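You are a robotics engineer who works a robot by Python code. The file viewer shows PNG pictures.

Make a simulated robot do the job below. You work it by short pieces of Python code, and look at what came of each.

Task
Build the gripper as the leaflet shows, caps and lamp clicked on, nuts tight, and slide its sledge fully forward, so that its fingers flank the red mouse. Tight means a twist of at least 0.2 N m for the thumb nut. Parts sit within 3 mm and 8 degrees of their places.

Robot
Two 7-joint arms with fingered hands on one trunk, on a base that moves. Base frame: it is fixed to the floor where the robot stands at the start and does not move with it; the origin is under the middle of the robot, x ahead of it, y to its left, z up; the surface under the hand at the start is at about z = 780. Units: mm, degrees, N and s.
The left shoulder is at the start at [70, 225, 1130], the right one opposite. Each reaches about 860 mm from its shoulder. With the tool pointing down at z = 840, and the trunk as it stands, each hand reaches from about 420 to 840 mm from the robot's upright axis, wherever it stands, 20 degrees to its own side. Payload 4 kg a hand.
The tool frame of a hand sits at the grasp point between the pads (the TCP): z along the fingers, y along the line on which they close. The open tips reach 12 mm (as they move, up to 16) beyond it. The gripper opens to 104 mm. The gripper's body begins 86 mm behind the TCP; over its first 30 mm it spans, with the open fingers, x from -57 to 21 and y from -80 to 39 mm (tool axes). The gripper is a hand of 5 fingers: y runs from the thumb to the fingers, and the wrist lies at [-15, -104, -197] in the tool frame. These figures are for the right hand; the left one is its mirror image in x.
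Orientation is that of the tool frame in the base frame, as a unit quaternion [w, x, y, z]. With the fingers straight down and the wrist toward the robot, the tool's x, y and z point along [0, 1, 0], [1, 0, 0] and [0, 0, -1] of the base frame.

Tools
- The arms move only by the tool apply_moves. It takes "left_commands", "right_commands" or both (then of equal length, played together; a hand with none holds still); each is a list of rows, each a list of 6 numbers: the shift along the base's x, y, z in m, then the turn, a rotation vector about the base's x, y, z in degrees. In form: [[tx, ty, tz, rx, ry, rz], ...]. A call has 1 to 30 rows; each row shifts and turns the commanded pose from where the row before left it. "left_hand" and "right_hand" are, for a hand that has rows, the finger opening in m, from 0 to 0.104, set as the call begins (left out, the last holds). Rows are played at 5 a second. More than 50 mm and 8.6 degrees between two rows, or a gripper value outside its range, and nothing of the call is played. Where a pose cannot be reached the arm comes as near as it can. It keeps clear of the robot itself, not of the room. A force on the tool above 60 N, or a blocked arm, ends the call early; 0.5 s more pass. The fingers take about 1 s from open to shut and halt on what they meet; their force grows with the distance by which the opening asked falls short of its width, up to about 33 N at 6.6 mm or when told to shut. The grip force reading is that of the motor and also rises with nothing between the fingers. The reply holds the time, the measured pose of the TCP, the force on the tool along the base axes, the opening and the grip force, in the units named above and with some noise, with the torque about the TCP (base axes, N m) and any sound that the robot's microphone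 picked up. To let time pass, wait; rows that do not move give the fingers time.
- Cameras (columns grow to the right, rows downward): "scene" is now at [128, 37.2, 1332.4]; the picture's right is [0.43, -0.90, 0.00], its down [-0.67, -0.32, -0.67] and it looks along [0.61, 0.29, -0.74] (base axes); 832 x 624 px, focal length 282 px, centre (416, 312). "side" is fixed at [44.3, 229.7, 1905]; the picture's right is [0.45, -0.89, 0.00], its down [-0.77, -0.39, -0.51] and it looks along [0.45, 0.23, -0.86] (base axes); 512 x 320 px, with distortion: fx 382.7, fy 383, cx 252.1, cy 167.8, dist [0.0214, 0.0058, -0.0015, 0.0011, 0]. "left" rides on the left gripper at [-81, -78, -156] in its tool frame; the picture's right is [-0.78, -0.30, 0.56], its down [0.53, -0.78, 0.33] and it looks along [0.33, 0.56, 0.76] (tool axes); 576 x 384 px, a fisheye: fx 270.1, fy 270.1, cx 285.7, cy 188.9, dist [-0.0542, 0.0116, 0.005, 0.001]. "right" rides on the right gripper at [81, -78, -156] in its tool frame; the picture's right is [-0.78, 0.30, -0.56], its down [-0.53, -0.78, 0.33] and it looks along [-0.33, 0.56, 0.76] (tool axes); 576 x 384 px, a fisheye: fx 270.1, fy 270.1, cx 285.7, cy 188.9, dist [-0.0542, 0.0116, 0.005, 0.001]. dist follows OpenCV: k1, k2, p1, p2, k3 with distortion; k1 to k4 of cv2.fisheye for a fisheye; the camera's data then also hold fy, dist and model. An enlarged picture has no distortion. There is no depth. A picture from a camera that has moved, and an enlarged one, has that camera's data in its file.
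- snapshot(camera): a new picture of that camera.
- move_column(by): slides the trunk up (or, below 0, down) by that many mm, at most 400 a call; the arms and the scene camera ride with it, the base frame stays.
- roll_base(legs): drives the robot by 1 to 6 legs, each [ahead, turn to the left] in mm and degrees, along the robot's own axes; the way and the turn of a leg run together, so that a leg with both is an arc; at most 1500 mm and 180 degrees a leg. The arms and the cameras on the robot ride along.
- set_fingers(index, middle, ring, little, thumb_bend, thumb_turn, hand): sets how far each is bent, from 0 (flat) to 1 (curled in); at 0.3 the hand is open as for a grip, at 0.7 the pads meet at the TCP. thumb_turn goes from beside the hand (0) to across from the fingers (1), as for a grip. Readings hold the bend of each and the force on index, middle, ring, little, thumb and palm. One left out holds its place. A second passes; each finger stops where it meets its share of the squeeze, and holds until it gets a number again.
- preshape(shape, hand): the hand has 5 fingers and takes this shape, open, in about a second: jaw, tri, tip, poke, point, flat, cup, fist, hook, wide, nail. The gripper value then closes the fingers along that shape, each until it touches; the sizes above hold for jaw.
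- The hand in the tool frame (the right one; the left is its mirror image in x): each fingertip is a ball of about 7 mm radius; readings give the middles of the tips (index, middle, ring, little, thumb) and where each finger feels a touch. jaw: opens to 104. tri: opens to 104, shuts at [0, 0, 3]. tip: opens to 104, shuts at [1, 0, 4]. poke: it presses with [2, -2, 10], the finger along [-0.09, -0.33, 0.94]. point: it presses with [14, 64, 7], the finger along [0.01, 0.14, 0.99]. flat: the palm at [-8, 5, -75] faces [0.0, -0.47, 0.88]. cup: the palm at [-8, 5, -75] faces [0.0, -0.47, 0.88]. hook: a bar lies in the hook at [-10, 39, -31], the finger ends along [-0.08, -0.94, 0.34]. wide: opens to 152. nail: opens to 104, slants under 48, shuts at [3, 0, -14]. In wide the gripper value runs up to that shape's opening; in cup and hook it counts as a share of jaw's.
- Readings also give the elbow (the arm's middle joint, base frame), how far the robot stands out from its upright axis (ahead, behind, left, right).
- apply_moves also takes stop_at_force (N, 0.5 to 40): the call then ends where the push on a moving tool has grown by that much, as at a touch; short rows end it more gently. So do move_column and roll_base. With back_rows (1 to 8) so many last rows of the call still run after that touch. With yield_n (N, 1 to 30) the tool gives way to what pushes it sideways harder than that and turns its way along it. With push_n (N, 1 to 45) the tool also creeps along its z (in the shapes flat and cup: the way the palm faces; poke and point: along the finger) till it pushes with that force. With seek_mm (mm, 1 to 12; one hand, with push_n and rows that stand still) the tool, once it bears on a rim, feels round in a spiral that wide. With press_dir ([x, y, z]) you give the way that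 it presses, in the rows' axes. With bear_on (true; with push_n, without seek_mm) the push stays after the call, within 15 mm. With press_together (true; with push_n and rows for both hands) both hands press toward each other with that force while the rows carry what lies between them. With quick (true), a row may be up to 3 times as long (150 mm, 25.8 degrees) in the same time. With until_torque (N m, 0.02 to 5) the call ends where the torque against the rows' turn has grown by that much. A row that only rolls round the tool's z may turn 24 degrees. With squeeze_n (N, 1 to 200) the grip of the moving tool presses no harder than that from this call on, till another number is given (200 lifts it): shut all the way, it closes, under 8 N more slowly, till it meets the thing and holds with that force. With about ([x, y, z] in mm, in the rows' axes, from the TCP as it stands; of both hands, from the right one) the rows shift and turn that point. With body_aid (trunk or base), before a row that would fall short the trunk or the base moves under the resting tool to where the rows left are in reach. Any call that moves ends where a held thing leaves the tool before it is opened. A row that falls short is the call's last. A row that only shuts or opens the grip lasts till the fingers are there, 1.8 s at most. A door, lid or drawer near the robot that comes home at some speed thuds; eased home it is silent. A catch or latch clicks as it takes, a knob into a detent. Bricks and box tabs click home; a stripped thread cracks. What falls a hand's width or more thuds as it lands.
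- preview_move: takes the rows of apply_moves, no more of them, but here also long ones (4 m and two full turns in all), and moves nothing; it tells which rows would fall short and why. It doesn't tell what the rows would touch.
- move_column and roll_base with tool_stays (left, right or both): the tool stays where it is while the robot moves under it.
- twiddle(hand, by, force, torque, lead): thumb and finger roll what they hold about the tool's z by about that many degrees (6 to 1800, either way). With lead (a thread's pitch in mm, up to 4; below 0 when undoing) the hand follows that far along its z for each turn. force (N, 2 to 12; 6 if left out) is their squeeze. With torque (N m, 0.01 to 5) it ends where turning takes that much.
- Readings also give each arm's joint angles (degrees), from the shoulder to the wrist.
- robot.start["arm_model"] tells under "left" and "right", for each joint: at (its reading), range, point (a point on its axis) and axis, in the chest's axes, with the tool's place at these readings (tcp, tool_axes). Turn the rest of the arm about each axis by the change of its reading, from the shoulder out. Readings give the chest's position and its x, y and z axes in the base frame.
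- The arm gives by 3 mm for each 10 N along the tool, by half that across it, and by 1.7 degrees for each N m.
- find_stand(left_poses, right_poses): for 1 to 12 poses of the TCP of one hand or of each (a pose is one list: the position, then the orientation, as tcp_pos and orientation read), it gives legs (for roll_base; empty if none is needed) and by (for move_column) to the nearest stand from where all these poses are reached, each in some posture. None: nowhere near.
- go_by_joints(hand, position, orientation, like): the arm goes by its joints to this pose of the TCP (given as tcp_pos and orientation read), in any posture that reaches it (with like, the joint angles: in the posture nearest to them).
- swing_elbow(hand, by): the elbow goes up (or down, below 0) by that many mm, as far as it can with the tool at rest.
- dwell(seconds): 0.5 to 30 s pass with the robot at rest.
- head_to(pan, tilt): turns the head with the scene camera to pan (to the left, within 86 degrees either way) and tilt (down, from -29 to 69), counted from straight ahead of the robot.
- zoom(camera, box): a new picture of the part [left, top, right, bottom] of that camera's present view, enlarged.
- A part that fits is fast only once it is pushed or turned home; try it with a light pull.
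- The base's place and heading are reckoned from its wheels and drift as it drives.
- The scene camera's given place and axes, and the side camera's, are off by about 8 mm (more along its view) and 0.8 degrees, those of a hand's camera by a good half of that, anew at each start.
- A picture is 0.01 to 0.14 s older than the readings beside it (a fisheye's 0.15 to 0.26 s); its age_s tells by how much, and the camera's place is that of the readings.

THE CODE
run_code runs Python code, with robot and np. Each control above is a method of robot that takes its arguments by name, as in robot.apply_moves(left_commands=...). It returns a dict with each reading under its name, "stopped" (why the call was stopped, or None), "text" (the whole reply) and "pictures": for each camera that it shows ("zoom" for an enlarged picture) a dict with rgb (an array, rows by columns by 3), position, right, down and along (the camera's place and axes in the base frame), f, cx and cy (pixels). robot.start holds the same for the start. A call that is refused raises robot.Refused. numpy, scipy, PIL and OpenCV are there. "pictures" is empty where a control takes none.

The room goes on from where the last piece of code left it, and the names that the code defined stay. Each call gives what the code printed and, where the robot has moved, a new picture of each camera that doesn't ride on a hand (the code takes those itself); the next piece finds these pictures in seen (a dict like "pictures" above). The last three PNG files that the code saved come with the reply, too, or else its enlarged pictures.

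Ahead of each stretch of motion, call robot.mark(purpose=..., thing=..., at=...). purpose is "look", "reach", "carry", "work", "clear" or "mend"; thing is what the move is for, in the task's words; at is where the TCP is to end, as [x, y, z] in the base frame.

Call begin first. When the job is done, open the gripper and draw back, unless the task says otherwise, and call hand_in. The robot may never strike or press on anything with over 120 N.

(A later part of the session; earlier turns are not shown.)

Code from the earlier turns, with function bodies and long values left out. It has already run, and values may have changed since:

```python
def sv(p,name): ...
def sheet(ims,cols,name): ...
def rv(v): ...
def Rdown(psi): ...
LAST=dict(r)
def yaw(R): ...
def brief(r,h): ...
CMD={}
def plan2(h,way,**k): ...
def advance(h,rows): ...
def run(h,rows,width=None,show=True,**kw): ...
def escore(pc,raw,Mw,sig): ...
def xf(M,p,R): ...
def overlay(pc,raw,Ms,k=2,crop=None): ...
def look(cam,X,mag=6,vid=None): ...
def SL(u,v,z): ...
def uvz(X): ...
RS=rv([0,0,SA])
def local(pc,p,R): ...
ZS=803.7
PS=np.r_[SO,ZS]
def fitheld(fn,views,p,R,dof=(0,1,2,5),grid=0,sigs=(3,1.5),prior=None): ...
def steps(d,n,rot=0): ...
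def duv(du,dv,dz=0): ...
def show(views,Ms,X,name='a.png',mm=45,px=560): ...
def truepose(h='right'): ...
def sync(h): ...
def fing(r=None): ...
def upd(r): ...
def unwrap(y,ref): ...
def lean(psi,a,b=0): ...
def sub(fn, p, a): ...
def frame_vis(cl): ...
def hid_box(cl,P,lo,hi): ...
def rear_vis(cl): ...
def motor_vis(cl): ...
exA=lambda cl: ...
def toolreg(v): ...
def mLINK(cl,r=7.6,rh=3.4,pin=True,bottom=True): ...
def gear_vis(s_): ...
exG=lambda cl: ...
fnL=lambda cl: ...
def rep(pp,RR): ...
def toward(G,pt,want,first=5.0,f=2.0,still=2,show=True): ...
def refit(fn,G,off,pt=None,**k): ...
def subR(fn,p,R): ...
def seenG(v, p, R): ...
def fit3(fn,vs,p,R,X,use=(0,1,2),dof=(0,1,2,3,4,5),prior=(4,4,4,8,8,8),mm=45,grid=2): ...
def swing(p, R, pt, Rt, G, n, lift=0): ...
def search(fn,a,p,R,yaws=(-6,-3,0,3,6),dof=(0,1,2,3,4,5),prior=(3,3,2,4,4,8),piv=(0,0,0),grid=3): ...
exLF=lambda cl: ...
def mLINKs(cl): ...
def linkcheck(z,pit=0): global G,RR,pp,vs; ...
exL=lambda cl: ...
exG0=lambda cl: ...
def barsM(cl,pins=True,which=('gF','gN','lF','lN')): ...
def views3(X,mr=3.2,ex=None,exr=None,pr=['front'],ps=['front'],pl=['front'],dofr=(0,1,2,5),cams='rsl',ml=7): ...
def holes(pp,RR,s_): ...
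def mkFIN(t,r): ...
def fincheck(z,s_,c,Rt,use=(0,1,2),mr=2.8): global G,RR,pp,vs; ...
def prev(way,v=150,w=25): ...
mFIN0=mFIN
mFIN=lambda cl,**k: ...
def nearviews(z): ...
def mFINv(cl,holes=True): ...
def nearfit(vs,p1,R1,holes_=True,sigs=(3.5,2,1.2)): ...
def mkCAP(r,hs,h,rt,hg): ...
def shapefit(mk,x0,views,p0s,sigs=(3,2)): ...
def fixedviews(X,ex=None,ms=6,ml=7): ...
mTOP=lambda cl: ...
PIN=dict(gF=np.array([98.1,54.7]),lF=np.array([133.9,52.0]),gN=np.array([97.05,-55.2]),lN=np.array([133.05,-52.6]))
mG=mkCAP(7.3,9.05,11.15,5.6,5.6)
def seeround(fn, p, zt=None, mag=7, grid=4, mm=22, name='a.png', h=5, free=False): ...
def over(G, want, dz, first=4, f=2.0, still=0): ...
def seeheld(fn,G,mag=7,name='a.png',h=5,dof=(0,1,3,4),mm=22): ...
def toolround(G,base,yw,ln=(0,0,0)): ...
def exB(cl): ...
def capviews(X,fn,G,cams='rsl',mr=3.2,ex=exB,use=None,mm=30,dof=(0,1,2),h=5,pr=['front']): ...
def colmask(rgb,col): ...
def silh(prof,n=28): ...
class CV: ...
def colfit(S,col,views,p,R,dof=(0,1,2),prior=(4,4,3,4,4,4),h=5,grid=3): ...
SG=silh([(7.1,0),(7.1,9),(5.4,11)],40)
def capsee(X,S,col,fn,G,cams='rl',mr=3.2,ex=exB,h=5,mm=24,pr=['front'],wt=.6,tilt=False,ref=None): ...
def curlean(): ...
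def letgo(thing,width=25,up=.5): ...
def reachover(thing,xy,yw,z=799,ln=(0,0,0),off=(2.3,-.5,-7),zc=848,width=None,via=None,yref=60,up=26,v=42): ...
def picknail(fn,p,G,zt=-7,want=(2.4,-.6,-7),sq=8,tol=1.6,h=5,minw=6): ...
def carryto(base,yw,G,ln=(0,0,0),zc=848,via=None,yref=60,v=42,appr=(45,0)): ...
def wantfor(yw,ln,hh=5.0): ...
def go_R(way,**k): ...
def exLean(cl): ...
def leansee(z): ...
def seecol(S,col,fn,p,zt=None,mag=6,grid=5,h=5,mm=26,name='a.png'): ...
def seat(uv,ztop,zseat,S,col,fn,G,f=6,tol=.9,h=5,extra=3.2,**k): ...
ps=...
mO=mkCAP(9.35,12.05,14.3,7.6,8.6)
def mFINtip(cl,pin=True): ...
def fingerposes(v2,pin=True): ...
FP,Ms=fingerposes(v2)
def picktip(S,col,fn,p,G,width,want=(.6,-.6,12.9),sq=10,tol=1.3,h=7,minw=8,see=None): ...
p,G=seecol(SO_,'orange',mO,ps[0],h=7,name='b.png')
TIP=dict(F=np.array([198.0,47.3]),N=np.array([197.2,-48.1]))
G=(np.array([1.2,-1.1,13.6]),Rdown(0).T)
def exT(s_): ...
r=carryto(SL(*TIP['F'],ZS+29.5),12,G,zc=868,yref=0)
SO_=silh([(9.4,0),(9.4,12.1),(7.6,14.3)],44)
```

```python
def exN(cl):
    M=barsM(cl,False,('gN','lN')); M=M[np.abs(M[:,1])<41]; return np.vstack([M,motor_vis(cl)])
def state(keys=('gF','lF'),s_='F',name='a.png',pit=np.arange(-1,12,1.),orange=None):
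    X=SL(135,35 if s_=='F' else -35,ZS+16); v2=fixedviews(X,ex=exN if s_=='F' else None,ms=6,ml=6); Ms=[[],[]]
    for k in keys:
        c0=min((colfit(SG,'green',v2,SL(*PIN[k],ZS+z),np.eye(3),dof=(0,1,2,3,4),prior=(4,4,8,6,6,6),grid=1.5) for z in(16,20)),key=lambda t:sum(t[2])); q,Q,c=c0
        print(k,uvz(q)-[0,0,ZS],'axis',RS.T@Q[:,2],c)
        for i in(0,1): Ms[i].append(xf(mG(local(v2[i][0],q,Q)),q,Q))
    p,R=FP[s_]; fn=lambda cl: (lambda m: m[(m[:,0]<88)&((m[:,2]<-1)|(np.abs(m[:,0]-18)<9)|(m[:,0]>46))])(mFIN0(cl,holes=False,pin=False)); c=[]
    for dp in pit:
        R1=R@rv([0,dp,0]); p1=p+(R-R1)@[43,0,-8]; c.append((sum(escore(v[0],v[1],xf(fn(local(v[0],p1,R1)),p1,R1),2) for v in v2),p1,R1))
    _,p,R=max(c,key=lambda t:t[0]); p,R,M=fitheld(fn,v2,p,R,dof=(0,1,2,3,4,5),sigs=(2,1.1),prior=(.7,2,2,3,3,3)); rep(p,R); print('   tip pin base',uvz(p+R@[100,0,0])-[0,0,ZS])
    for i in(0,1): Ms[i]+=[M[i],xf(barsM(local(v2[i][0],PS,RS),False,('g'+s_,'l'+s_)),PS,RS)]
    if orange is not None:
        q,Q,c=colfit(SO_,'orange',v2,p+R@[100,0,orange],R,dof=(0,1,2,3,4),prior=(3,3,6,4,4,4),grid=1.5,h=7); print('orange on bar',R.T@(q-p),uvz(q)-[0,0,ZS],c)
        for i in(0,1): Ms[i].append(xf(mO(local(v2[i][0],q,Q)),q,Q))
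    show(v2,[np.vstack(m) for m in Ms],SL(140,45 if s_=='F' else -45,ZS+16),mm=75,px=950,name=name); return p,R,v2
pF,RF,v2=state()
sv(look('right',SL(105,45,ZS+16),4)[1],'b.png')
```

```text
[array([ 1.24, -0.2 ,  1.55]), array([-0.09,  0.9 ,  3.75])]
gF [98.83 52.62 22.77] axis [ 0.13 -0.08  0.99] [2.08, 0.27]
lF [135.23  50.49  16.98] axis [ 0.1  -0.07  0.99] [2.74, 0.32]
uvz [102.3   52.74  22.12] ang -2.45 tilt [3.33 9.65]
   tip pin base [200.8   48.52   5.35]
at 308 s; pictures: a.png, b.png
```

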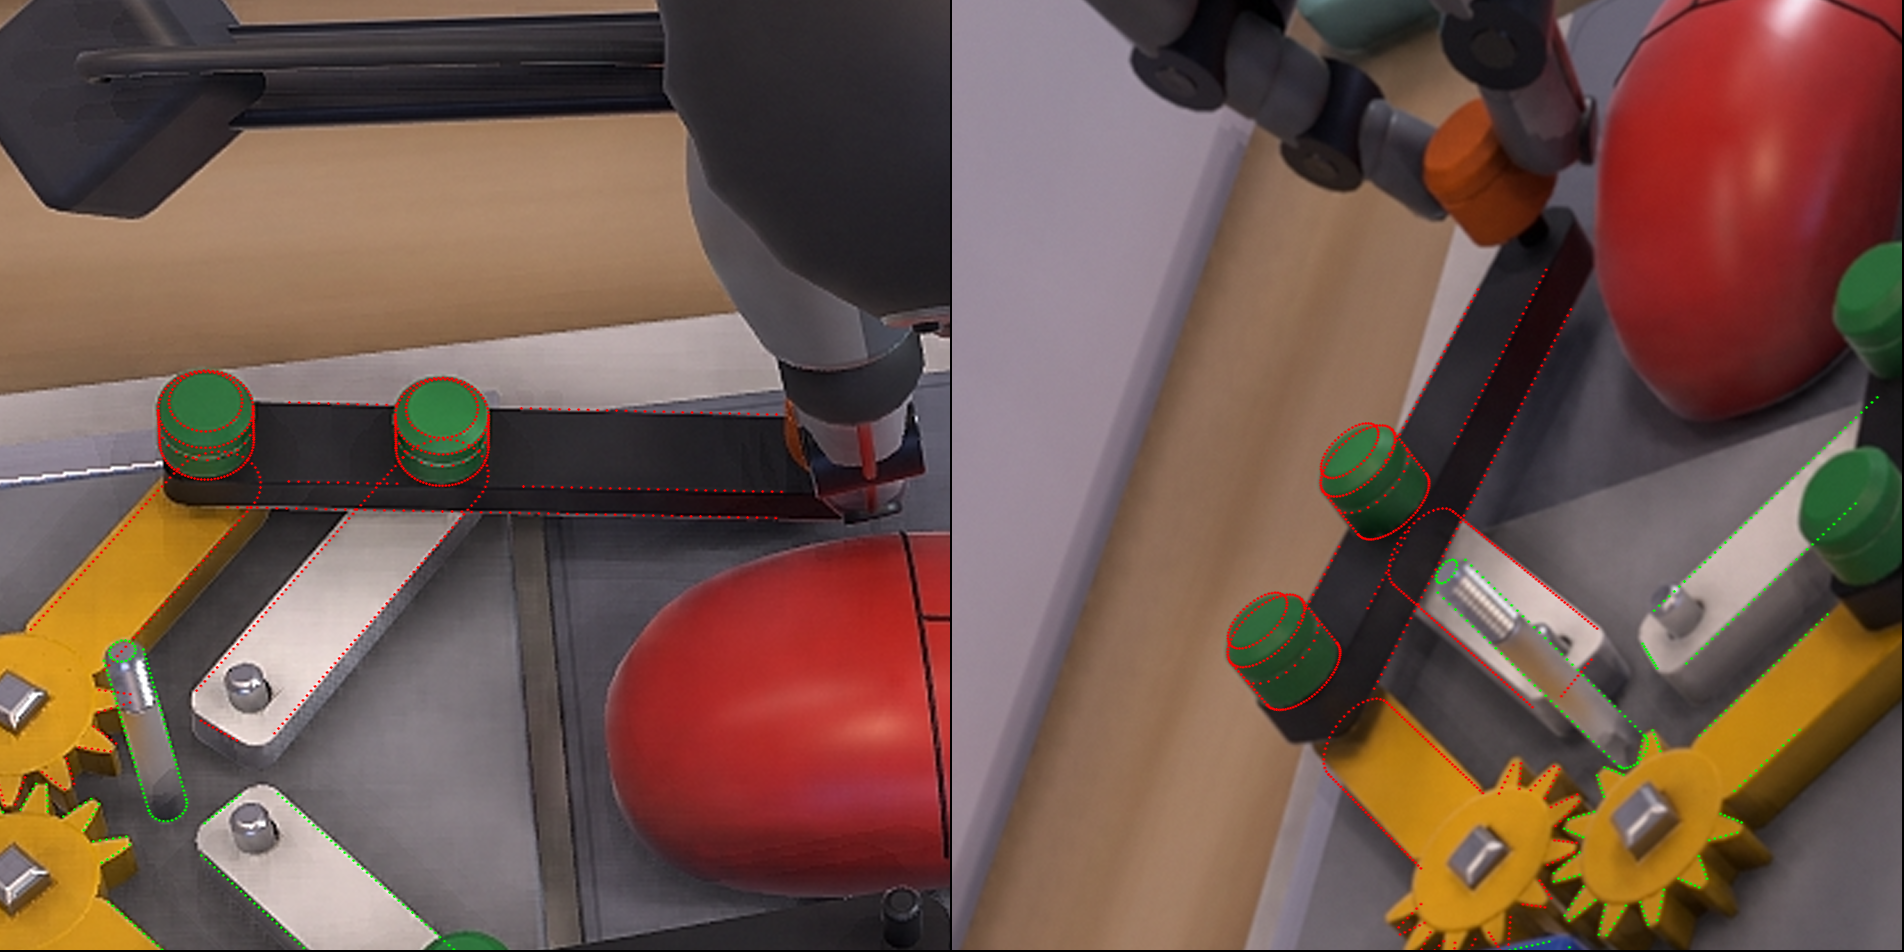

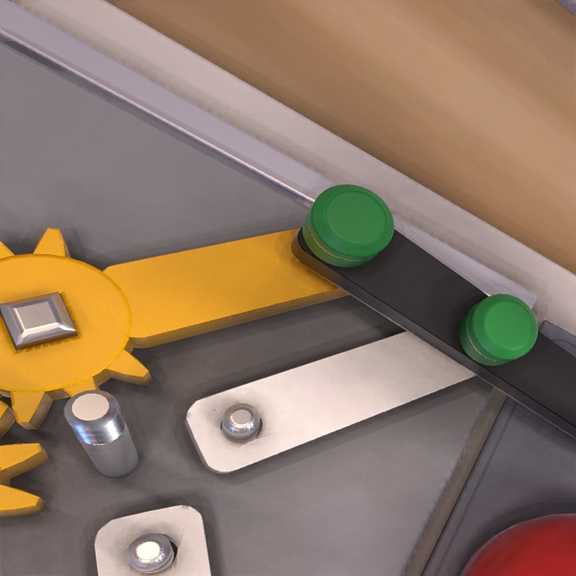

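```python
robot.mark(purpose='mend',thing='first orange cap',at=[float(x) for x in CMD['right'][0]+duv(-2,0,20)])
r=run('right',steps(duv(-1.5,-.3,8),4)+steps(duv(-.5,0,12),2)+[[0]*6]*2); fing()
pF,RF,v2=state()
sv(look('right',SL(105,45,ZS+16),4)[1],'b.png')
```

```text
t=310.2 stop=None p=[598.  546.5 850.4] yaw=12.09 tilt=[0.31 0.2 ] F=[-0.8, -0.1, -0.1] T=[0.01, 0.02, 0.01] w=11.7 g=10.0 ff=[9.6, 0.1, 0.1, 0.0, 9.6, 0.0]
   q=[74.8, 32.8, -96.9, 103.9, 36.0, -77.1, 92.2] chest z=1192.1
   >> right joints allow a turn about the tool's z of: [110.0, -60.0]
   cmd-meas [-2.34  1.15  1.06]
   tips [[0.5, 11.6, 4.3], [-7.2, -2.3, -59.6], [-25.0, -3.7, -65.8], [-36.8, -5.0, -70.9], [-0.3, -16.2, 2.7]] 
   touch [[0.5, 7.7, 3.6], None, None, None, [0.6, -10.2, 3.8]] [9.6, 0.1, 0.1, 0.0, 9.6, 0.0] [0.65, 1.0, 1.0, 1.0, 0.64, 1.0]
[array([ 1.21, -0.24,  1.55]), array([-0.  ,  0.92,  3.75])]
gF [99.36 53.5  17.59] axis [-0.07 -0.03  1.  ] [1.69, 0.36]
lF [134.83  50.5   19.47] axis [-0.13 -0.05  0.99] [3.07, 0.6]
uvz [103.93  52.49  13.27] ang -4.44 tilt [36.46 -4.69]
   tip pin base [203.27  44.78  21.73]
at 310 s; pictures: scene, side, a.png, b.png
```

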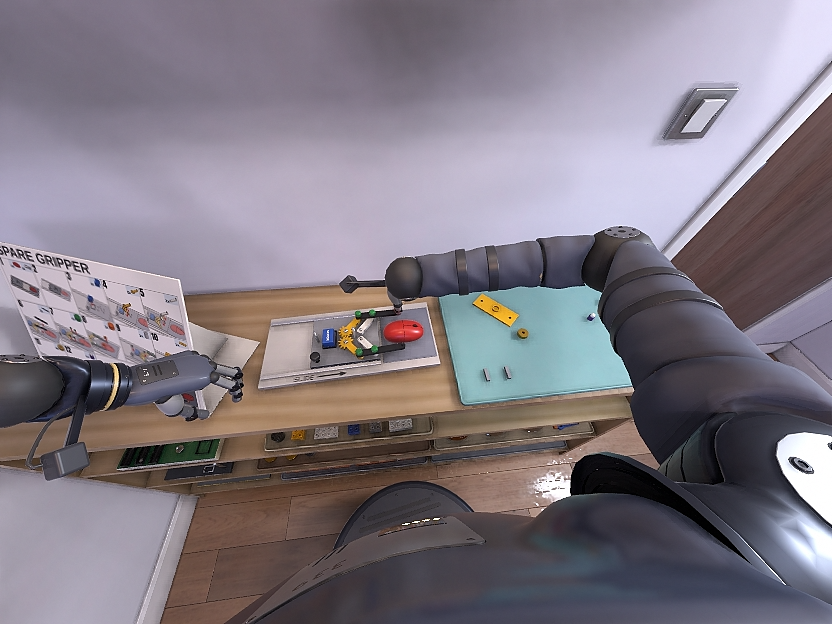

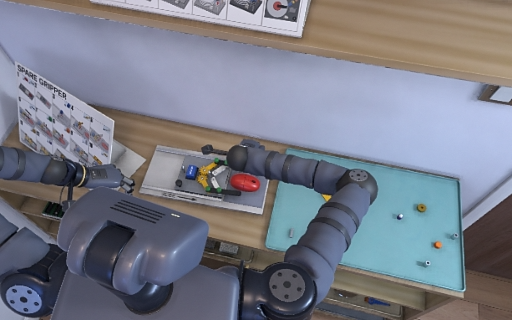

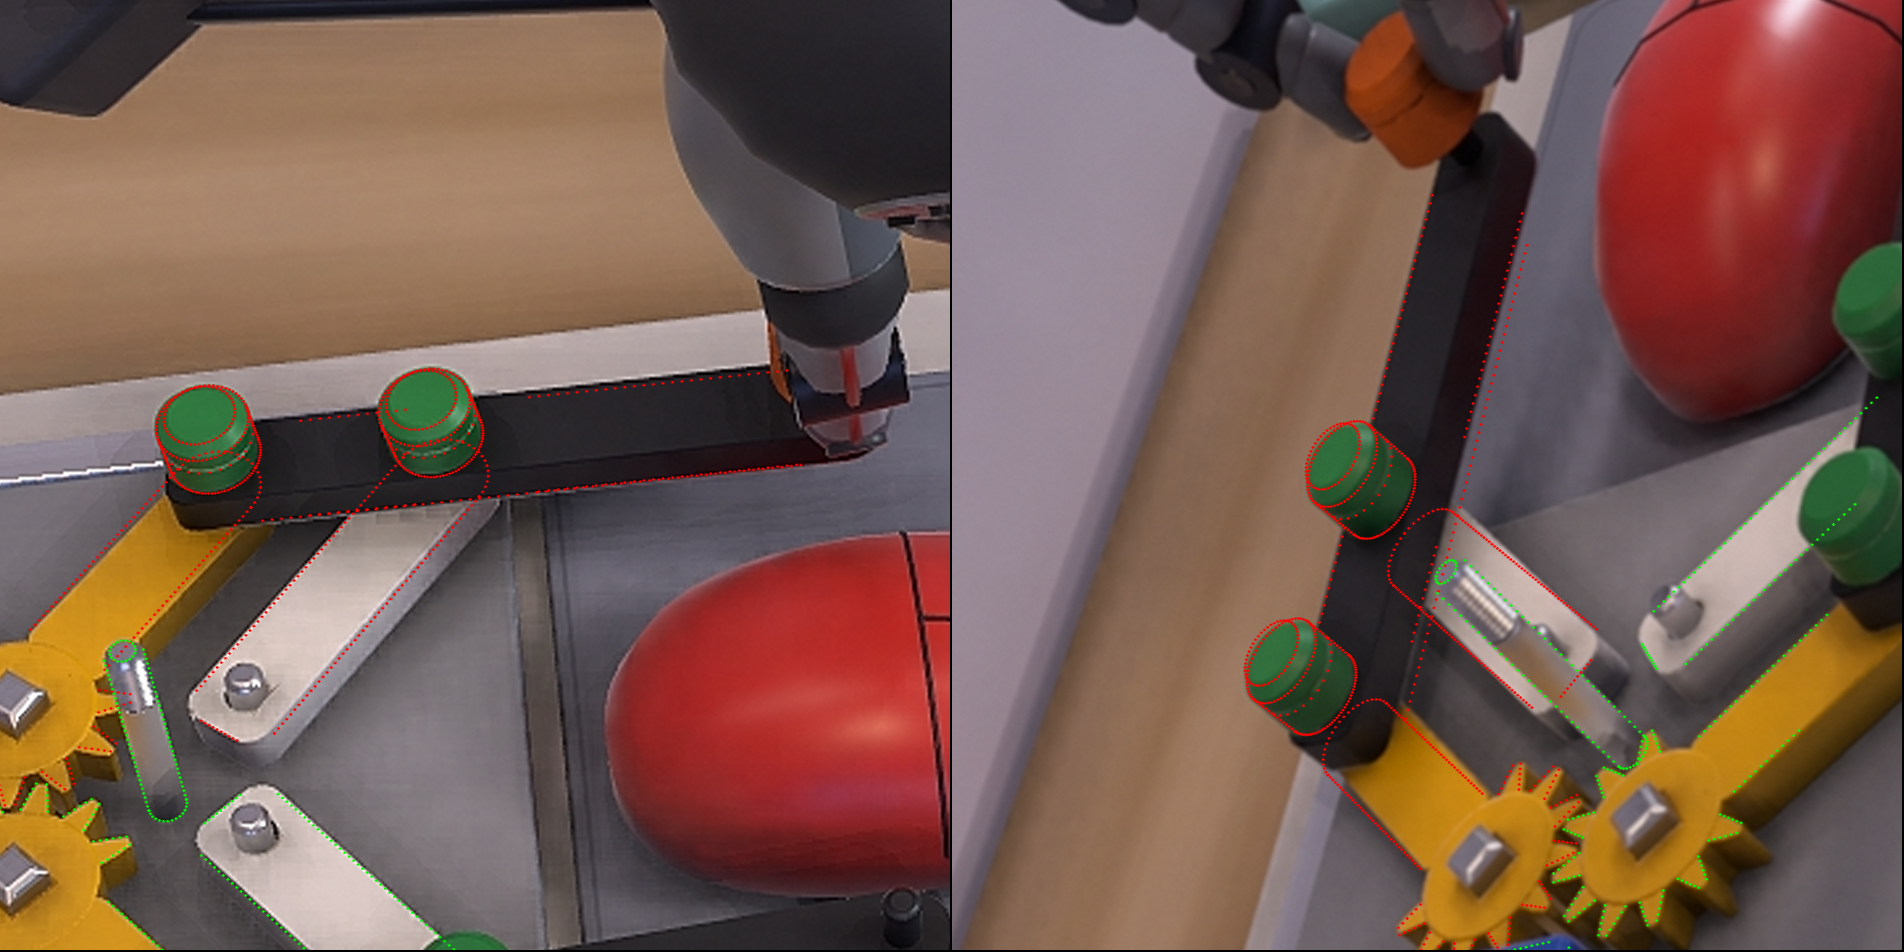

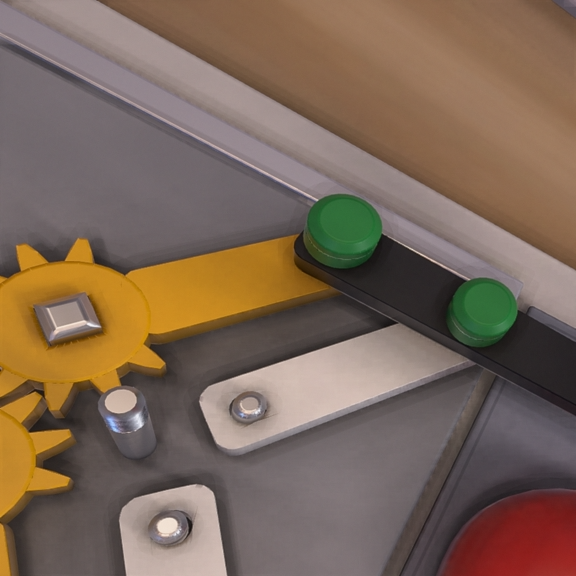

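```python
import inspect
X=SL(150,48,ZS+22)
a=look('scene',X,6); b=look('left',X,6); c=look('right',SL(180,48,ZS+22),2.2); d=look('side',X,6)
sv(a[1],'a.png'); sv(b[1],'b.png'); sv(c[1],'c.png')
print(LAST['text'])
print(CMD['right'], G)
```

```text
time: 310.2
left_tcp_pos: [298.5, 808.5, 903.7]
left_orientation: [-0.001, 0.907, 0.422, -0.006]
left_contact_force: [0.6, 0.1, -0.3]
left_mean force: [-0.71, -0.65, -0.54]
left_ft_torque: [0.0, 0.02, 0.0]
left_gripper_width: 35.7
left_grasp_force: 0.0
left_shape: tri
left_bend: [0.56, 0.56, 0.95, 0.96, 0.56, 1.0]
left_finger forces: [0.1, 0.0, 0.1, 0.0, 0.0, 0.0]
left_fingertips: [[-8.5, 25.1, 4.2], [9.0, 26.2, 4.3], [24.7, -7.1, -56.2], [36.2, -9.2, -62.1], [-0.5, -25.4, 3.0]]
left_joint angles: [-36.8, 133.0, -3.3, 127.6, 18.9, 8.9, 64.8]
left_elbow: [67.4, 946.2, 1359.3]
right_tcp_pos: [598.0, 546.5, 850.4]
right_orientation: [-0.003, 0.629, 0.778, 0.001]
right_contact_force: [-0.8, -0.1, -0.1]
right_mean force: [-0.13, 0.37, -0.68]
right_ft_torque: [0.01, 0.02, 0.01]
right_gripper_width: 11.7
right_grasp_force: 10.0
right_shape: tip
right_bend: [0.65, 1.0, 1.0, 1.0, 0.64, 1.0]
right_finger forces: [9.6, 0.1, 0.1, 0.0, 9.6, 0.0]
right_fingertips: [[0.5, 11.6, 4.3], [-7.2, -2.3, -59.6], [-25.0, -3.7, -65.8], [-36.8, -5.0, -70.9], [-0.3, -16.2, 2.7]]
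right_touch: [[0.5, 7.7, 3.6], -, -, -, [0.6, -10.2, 3.8]]
right_joint angles: [74.8, 32.8, -96.9, 103.9, 36.0, -77.1, 92.2]
right_elbow: [512.6, 203.3, 1113.5]
right joints allow a turn about the tool's z of: [110.0, -60.0]
trunk travel left (down, up): [-689.0, 251.0]
robot x, y, heading: [41.4, 428.2, 22.4]
stands out: [600.0, 270.0, 547.0, 452.0]
chest position: [43.1, 429.8, 1192.1]
chest axes: [[0.9231, 0.3845, -0.0002], [-0.3845, 0.9231, -0.0001], [0.0002, 0.0002, 1.0]]
head pan, tilt: [-15.0, 52.1]
(array([595.66, 547.65, 851.46]), array([[-0.21,  0.98, -0.  ],
       [ 0.98,  0.21,  0.  ],
       [-0.  ,  0.  , -1.  ]])) (array([ 1.2, -1.1, 13.6]), array([[-0.,  1.,  0.],
       [ 1.,  0.,  0.],
       [ 0.,  0., -1.]]))
at 310 s; pictures: a.png, b.png, c.png
```

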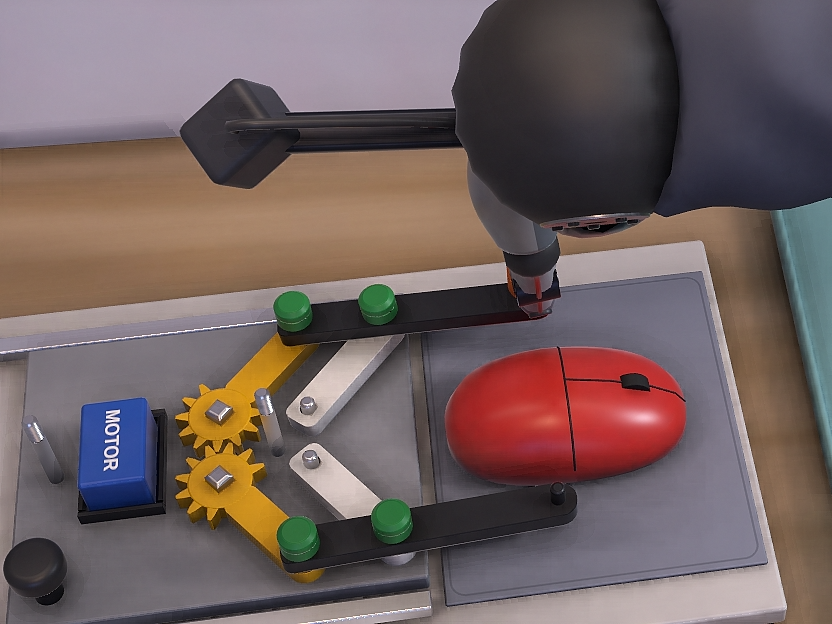

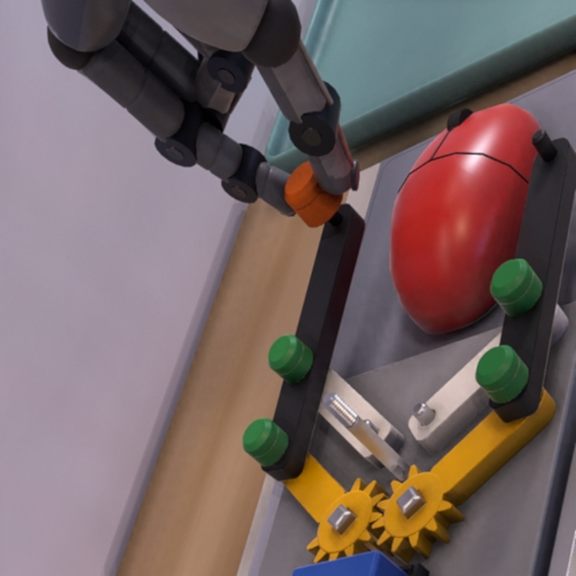

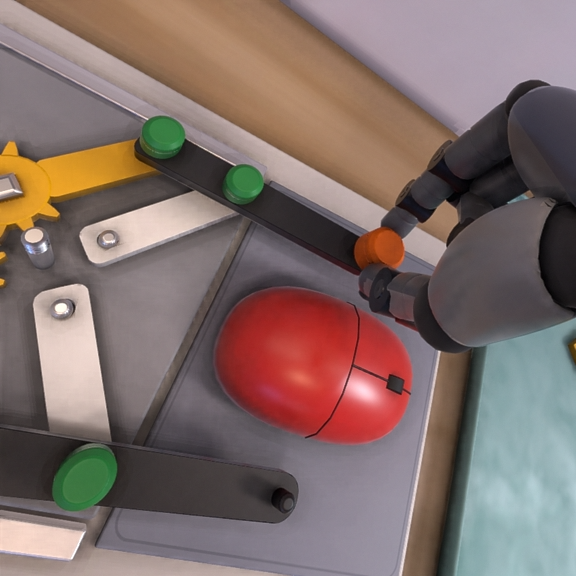

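```python
b=look('left',SL(198,47,ZS+30),20); b2=look('left',SL(115,52,ZS+16),12); a=look('scene',SL(115,52,ZS+16),12)
sheet([b[1]['rgb'],b2[1]['rgb']],2,'a.png'); sv(a[1],'b.png')
p,R,v2=state(('gF','lF'),'F',name='c.png',pit=np.arange(-10,3,1.),orange=7)
```

```text
[array([ 1.21, -0.24,  1.55]), array([0.01, 0.92, 3.75])]
gF [99.37 53.54 17.56] axis [-0.07 -0.03  1.  ] [1.75, 0.33]
lF [134.73  50.42  19.42] axis [-0.12 -0.04  0.99] [3.16, 0.62]
uvz [101.1   54.05  15.89] ang -4.06 tilt [-0.89 -4.49]
   tip pin base [200.55  46.99  23.72]
orange on bar [96.3  -4.71  9.46] [195.8   42.75  32.93] [8.9, 4.44]
at 310 s; pictures: a.png, b.png, c.png
```

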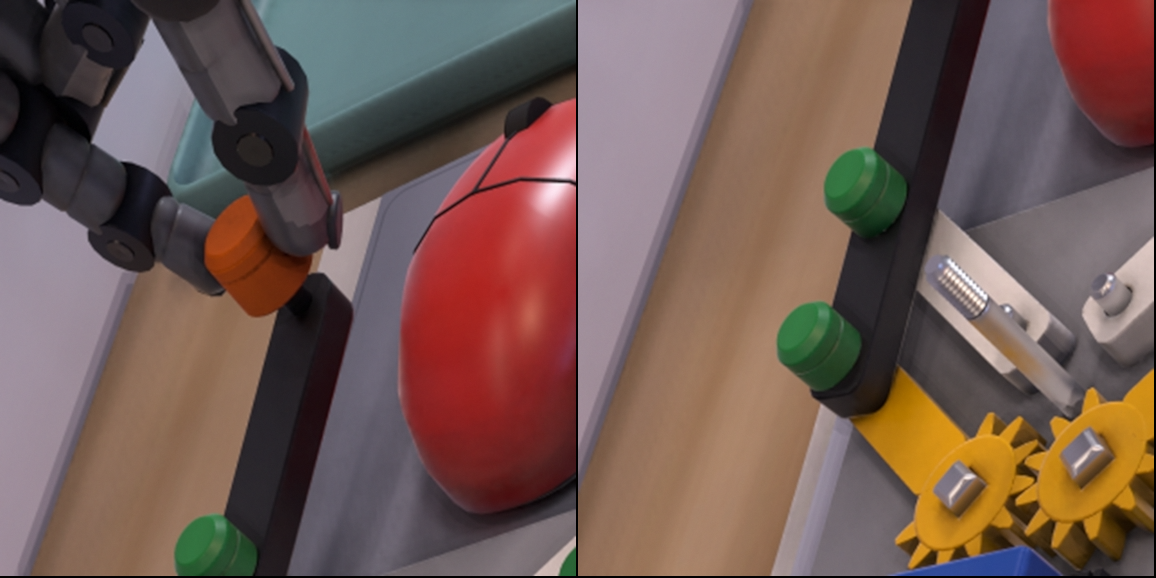

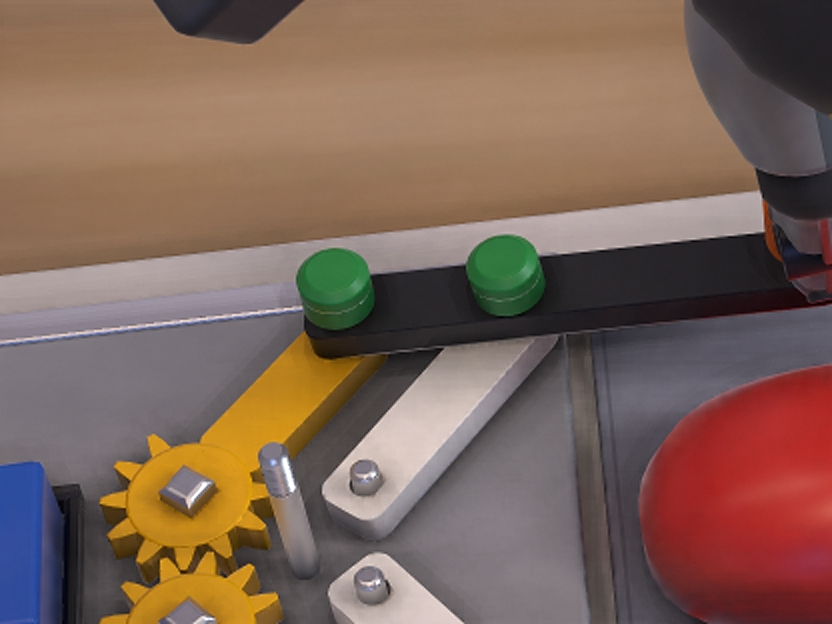

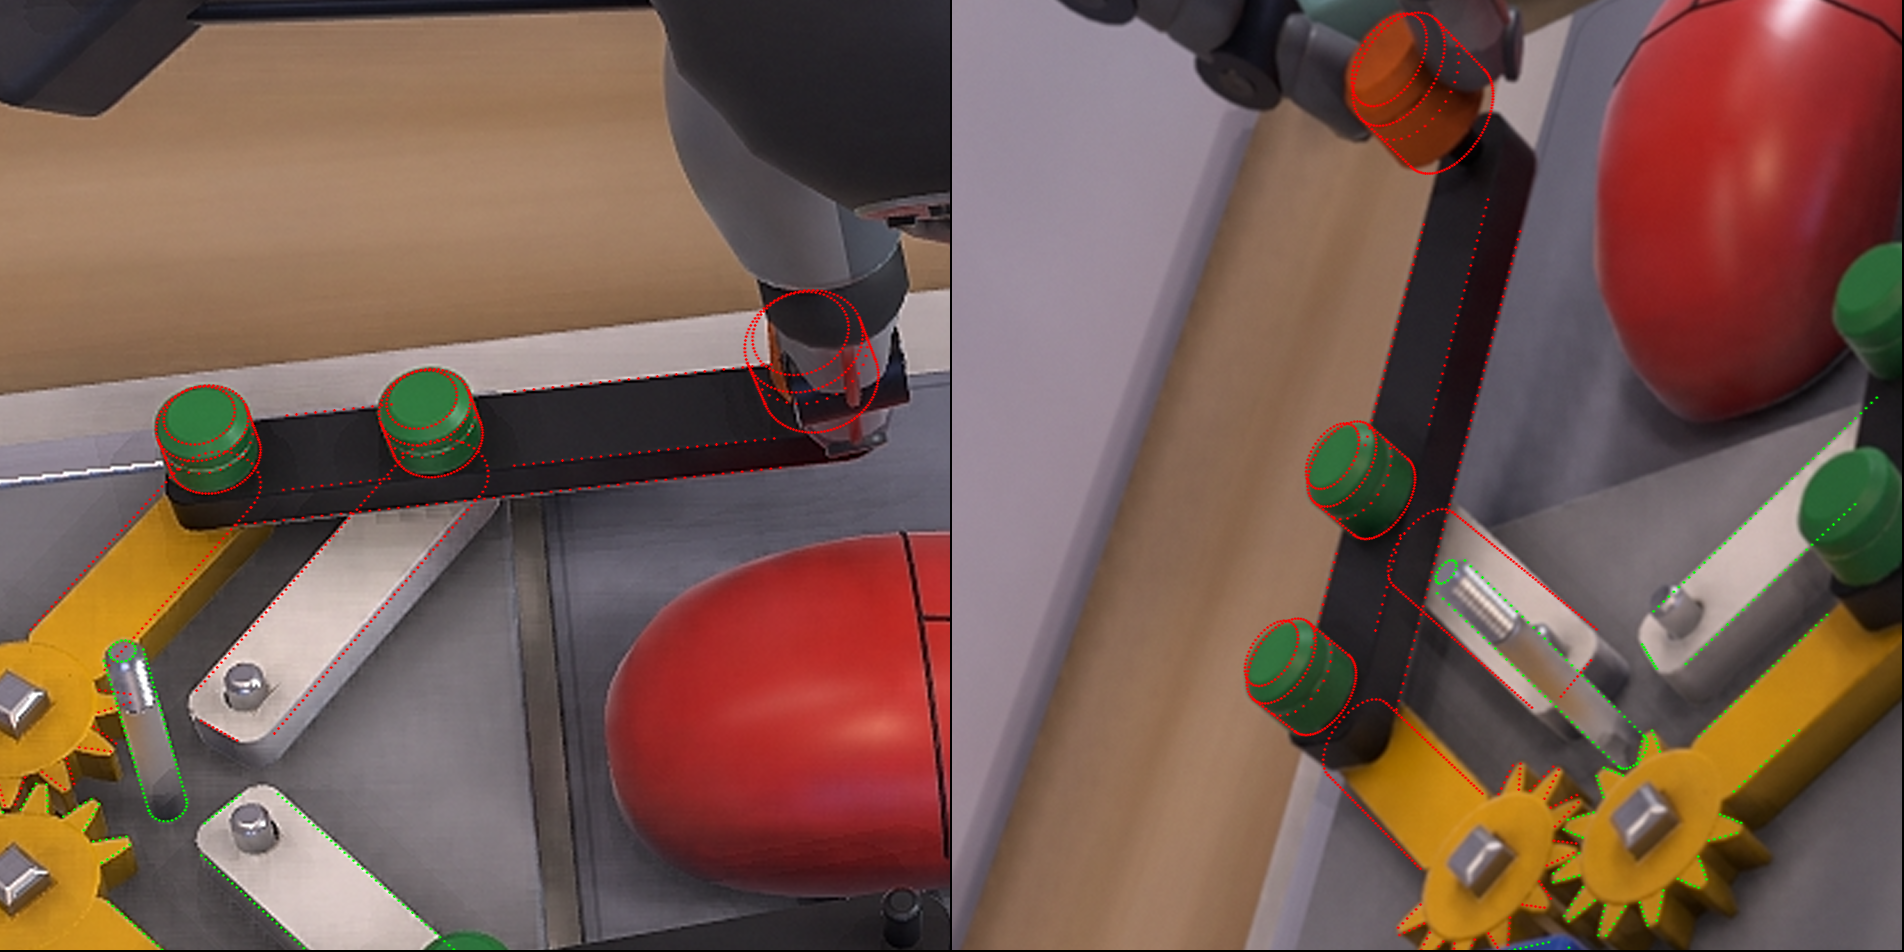

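```python
c,Q,vs=capsee(SL(198,46,ZS+34),SO_,'orange',mO,G,cams='rl',ex=exB,mr=2.6,wt=.62,h=7)
print(CMD['left'], yaw(CMD['left'][1]), truepose('left'))
```

```text
reg [(array([-0.43,  0.7 ,  0.77]), 0.23), (array([-0.42,  1.06,  3.75]), 0.0)]
pred [198.38  45.78  31.94] hand view [197.05  45.94  31.94] [1.04]
all [197.09  45.95  31.84] [1.07, 1.04]
free [197.09  46.3   31.92] axis(uv) [-0.01 -0.05  1.  ] [1.12, 0.74]
(array([299.9, 808. , 904.6]), array([[ 0.64,  0.76, -0.01],
       [ 0.76, -0.64, -0.  ],
       [-0.01, -0.01, -1.  ]])) -40.09967210860005 (array([299.36, 808.12, 905.05]), array([[ 0.65,  0.76, -0.01],
       [ 0.76, -0.65, -0.  ],
       [-0.01, -0.01, -1.  ]]))
at 310 s; pictures: a.png
```

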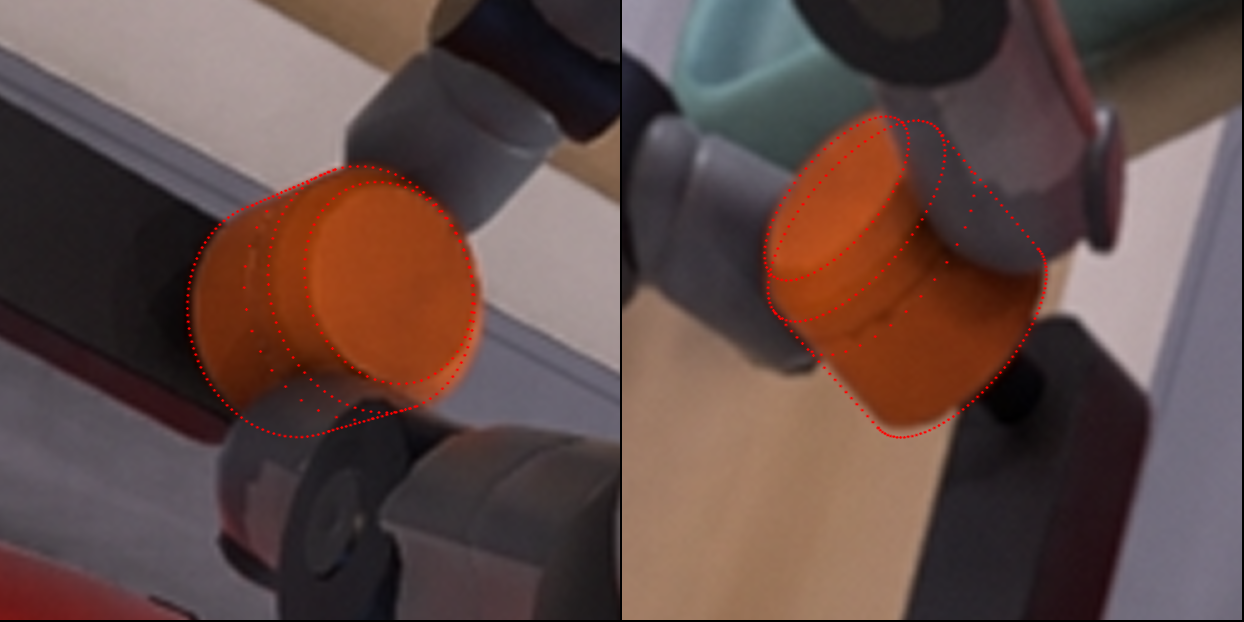

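```python
def run2(L,Rr,wl=None,wr=None,**kw):
    n=max(len(L),len(Rr)); L=L+[[0]*6]*(n-len(L)); Rr=Rr+[[0]*6]*(n-len(Rr))
    for i in range(0,n,30):
        a=dict(left_commands=L[i:i+30],right_commands=Rr[i:i+30])
        if wl is not None: a['left_hand']=wl/1000
        if wr is not None: a['right_hand']=wr/1000
        r=upd(robot.apply_moves(**a,**kw)); advance('left',L[i:i+30]); advance('right',Rr[i:i+30])
        if r['stopped']: sync('left'); sync('right'); break
    brief(r,'left'); brief(r,'right'); return r
PK=np.array([-2.6,.3,3.4])   # ball centre of the left poke finger
yL=-74; lnL=lean(yL,0,-17); RL=rv(lnL)@Rdown(yL); print('finger',RL@[.09,-.33,.94])
def lefttool(uv,z): return SL(*uv,ZS+z+7)-RL@PK
tg=lefttool(PIN['gF']+[.5,-.4],27+15)
sync('left'); p0=CMD['left'][0]
way=[((p0+tg)/2+[0,0,26],-58,lnL*.55),(tg+duv(-22,-22,24),yL+2,lnL),(tg,yL,lnL)]
rows=plan2('left',way,v=42,w=7); print(len(rows),tg,robot.preview_move(left_commands=rows)['text'])
```

```text
finger [ 0.08  0.06 -1.  ]
9 [578.45 648.13 855.86] left hand would fall short: row 5, 6, 7, 8, 9 (row 5: joint 1, 2 at its end (1 is at the shoulder); short by 5.0 mm and 1.0 degrees; another posture of the arm reaches the last pose; with body_aid the robot looks for a place from which the rows are in reach)
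left fingertips at the last pose, as now bent (base frame): [[577.0, 622.0, 859.0], [594.0, 625.0, 859.0], [595.0, 677.0, 907.0], [605.0, 684.0, 912.0], [571.0, 671.0, 845.0]]
at 310 s; pictures: scene, side
```

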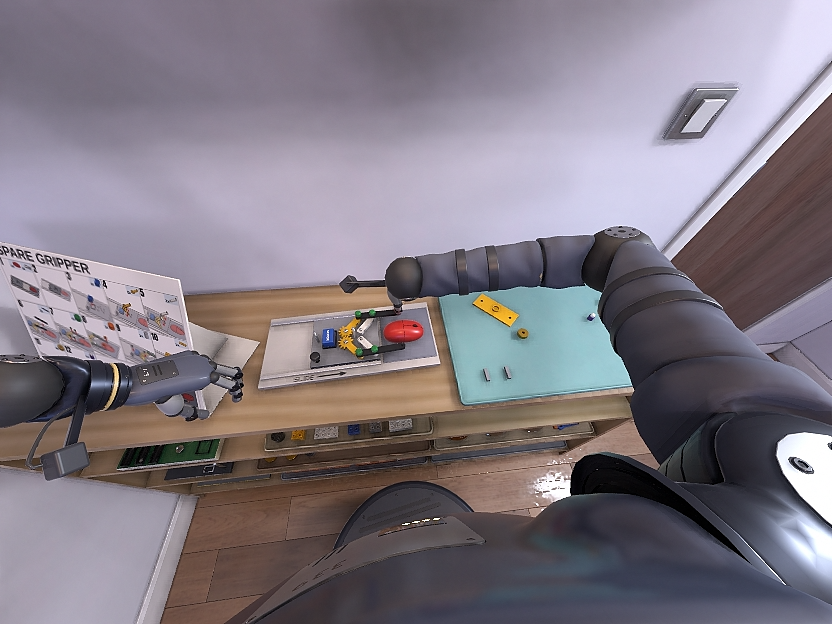

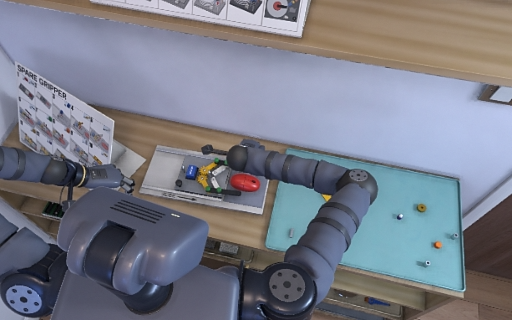

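```python
print(robot.start['arm_model']['left'])
for yL in(-74,-55,-40,-25,-10):
  for b in(-17,0):
    lnL=lean(yL,0,b); RL=rv(lnL)@Rdown(yL)
    for k in('gF','gN'):
        tg=lefttool(PIN[k],27+15)
        way=[((p0+tg)/2+[0,0,26],(-40+yL)/2,lnL*.55),(tg+duv(-22,-22,24),yL+1,lnL),(tg,yL,lnL),(tg-[0,0,20],yL,lnL)]
        rows=plan2('left',way,v=45,w=8); print(yL,b,k,robot.preview_move(left_commands=rows)['text'].split('\n')[0][:200])
```

```text
{'at': [7.04, 72.13, 34.54, 133.24, 80.84, -102.88, 32.6], 'range': [[-66.0, 170.0], [-23.0, 147.0], [-147.0, 147.0], [2.0, 144.0], [-164.0, 164.0], [-115.0, 115.0], [-172.0, 172.0]], 'point': [[69.8, 154.8, 0.1], [69.8, 224.8, 0.1], [73.5, 319.1, -30.0], [97.3, 542.4, -87.6], [159.9, 506.5, -16.6], [269.8, 395.8, 125.1], [302.9, 395.8, 81.2]], 'axis': [[0.0, -1.0, -0.0001], [0.9924, 0.0, 0.1227], [-0.0376, -0.9518, 0.3043], [0.6588, -0.2526, -0.7086], [-0.5216, 0.5254, -0.6722], [-0.4303, -0.8424, -0.3245], [-0.6019, -0.0001, 0.7986]], 'slides': [False, False, False, False, False, False, False], 'tcp': [374.3, 380.8, -72.1], 'tool_axes': [[0.0, 1.0, 0.0002], [1.0, 0.0, 0.0001], [0.0001, 0.0002, -1.0]]}
-74 -17 gF left hand would fall short: row 5, 6, 7, 8, 9 (row 5: joint 1, 2 at its end (1 is at the shoulder); short by 15.0 mm and 2.0 degrees; another posture of the arm reaches the last pose; with body_aid th
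-74 -17 gN left hand would fall short: row 5, 6, 7, 8 (row 5: joint 1, 2 at its end (1 is at the shoulder); short by 5.0 mm and 1.0 degrees; another posture of the arm reaches the last pose; with body_aid the ro
-74 0 gF left hand would fall short: row 5, 6, 7, 8, 9 (row 5: joint 1, 2 at its end (1 is at the shoulder); short by 17.0 mm and 2.0 degrees; another posture of the arm reaches the last pose; with body_aid th
-74 0 gN left hand would fall short: row 5, 6, 7, 8 (row 5: joint 1, 2 at its end (1 is at the shoulder); short by 9.0 mm and 1.0 degrees; another posture of the arm reaches the last pose; with body_aid the ro
-55 -17 gF left hand would fall short: row 6, 7, 8, 9 (row 6: joint 1, 2 at its end (1 is at the shoulder); short by 41.0 mm and 3.0 degrees; another posture of the arm reaches the last pose; with body_aid the r
-55 -17 gN left hand would fall short: row 6, 7, 8 (row 6: joint 1, 2 at its end (1 is at the shoulder); short by 31.0 mm and 3.0 degrees; another posture of the arm reaches the last pose; with body_aid the robo
-55 0 gF left hand would fall short: row 5, 6, 7, 8, 9 (row 5: joint 1, 2 at its end (1 is at the shoulder); short by 7.0 mm and 0.0 degrees; another posture of the arm reaches the last pose; with body_aid the
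-55 0 gN left hand would fall short: row 6, 7, 8 (row 6: joint 1, 2, 7 at its end (1 is at the shoulder); short by 42.0 mm and 2.0 degrees; another posture of the arm reaches the last pose; with body_aid the r
-40 -17 gF left hand would fall short: row 6, 7, 8, 9 (row 6: joint 1, 2 at its end (1 is at the shoulder); short by 32.0 mm and 2.0 degrees; another posture of the arm reaches the last pose; with body_aid the r
-40 -17 gN left hand would fall short: row 6, 7, 8 (row 6: joint 1, 2 at its end (1 is at the shoulder); short by 29.0 mm and 2.0 degrees; another posture of the arm reaches the last pose; with body_aid the robo
-40 0 gF left hand would fall short: row 5, 6, 7, 8, 9 (row 5: joint 1, 2, 7 at its end (1 is at the shoulder); short by 12.0 mm and 0.0 degrees; another posture of the arm reaches the last pose; with body_aid
-40 0 gN left hand would fall short: row 6, 7, 8 (row 6: joint 1, 2 at its end (1 is at the shoulder); short by 39.0 mm and 0.0 degrees; another posture of the arm reaches the last pose; with body_aid the robo
-25 -17 gF left hand would fall short: row 6, 7, 8, 9 (row 6: joint 1, 2 at its end (1 is at the shoulder); short by 31.0 mm and 3.0 degrees; another posture of the arm reaches the last pose; with body_aid the r
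-25 -17 gN left hand would fall short: row 6, 7, 8 (row 6: joint 1, 2 at its end (1 is at the shoulder); short by 37.0 mm and 3.0 degrees; another posture of the arm reaches the last pose; with body_aid the robo
-25 0 gF left hand would fall short: row 6, 7, 8, 9 (row 6: joint 1, 2 at its end (1 is at the shoulder); short by 43.0 mm and 3.0 degrees; another posture of the arm reaches the last pose; with body_aid the r
-25 0 gN left hand would fall short: row 6, 7, 8 (row 6: joint 1, 2 at its end (1 is at the shoulder); short by 42.0 mm and 3.0 degrees; another posture of the arm reaches the last pose; with body_aid the robo
-10 -17 gF left hand would fall short: row 6, 7, 8, 9 (row 6: joint 1, 2 at its end (1 is at the shoulder); short by 37.0 mm and 5.0 degrees; another posture of the arm reaches the last pose; with body_aid the r
-10 -17 gN left hand would fall short: row 5, 6, 7, 8 (row 5: joint 1, 2 at its end (1 is at the shoulder); short by 10.0 mm and 2.0 degrees; another posture of the arm reaches the last pose; with body_aid the r
-10 0 gF left hand would fall short: row 6, 7, 8, 9 (row 6: joint 1, 2 at its end (1 is at the shoulder); short by 45.0 mm and 5.0 degrees; another posture of the arm reaches the last pose; with body_aid the r
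-10 0 gN left hand would fall short: row 5, 6, 7, 8 (row 5: joint 1, 2 at its end (1 is at the shoulder); short by 9.0 mm and 1.0 degrees; another posture of the arm reaches the last pose; with body_aid the ro
at 310 s; pictures: scene, side
```

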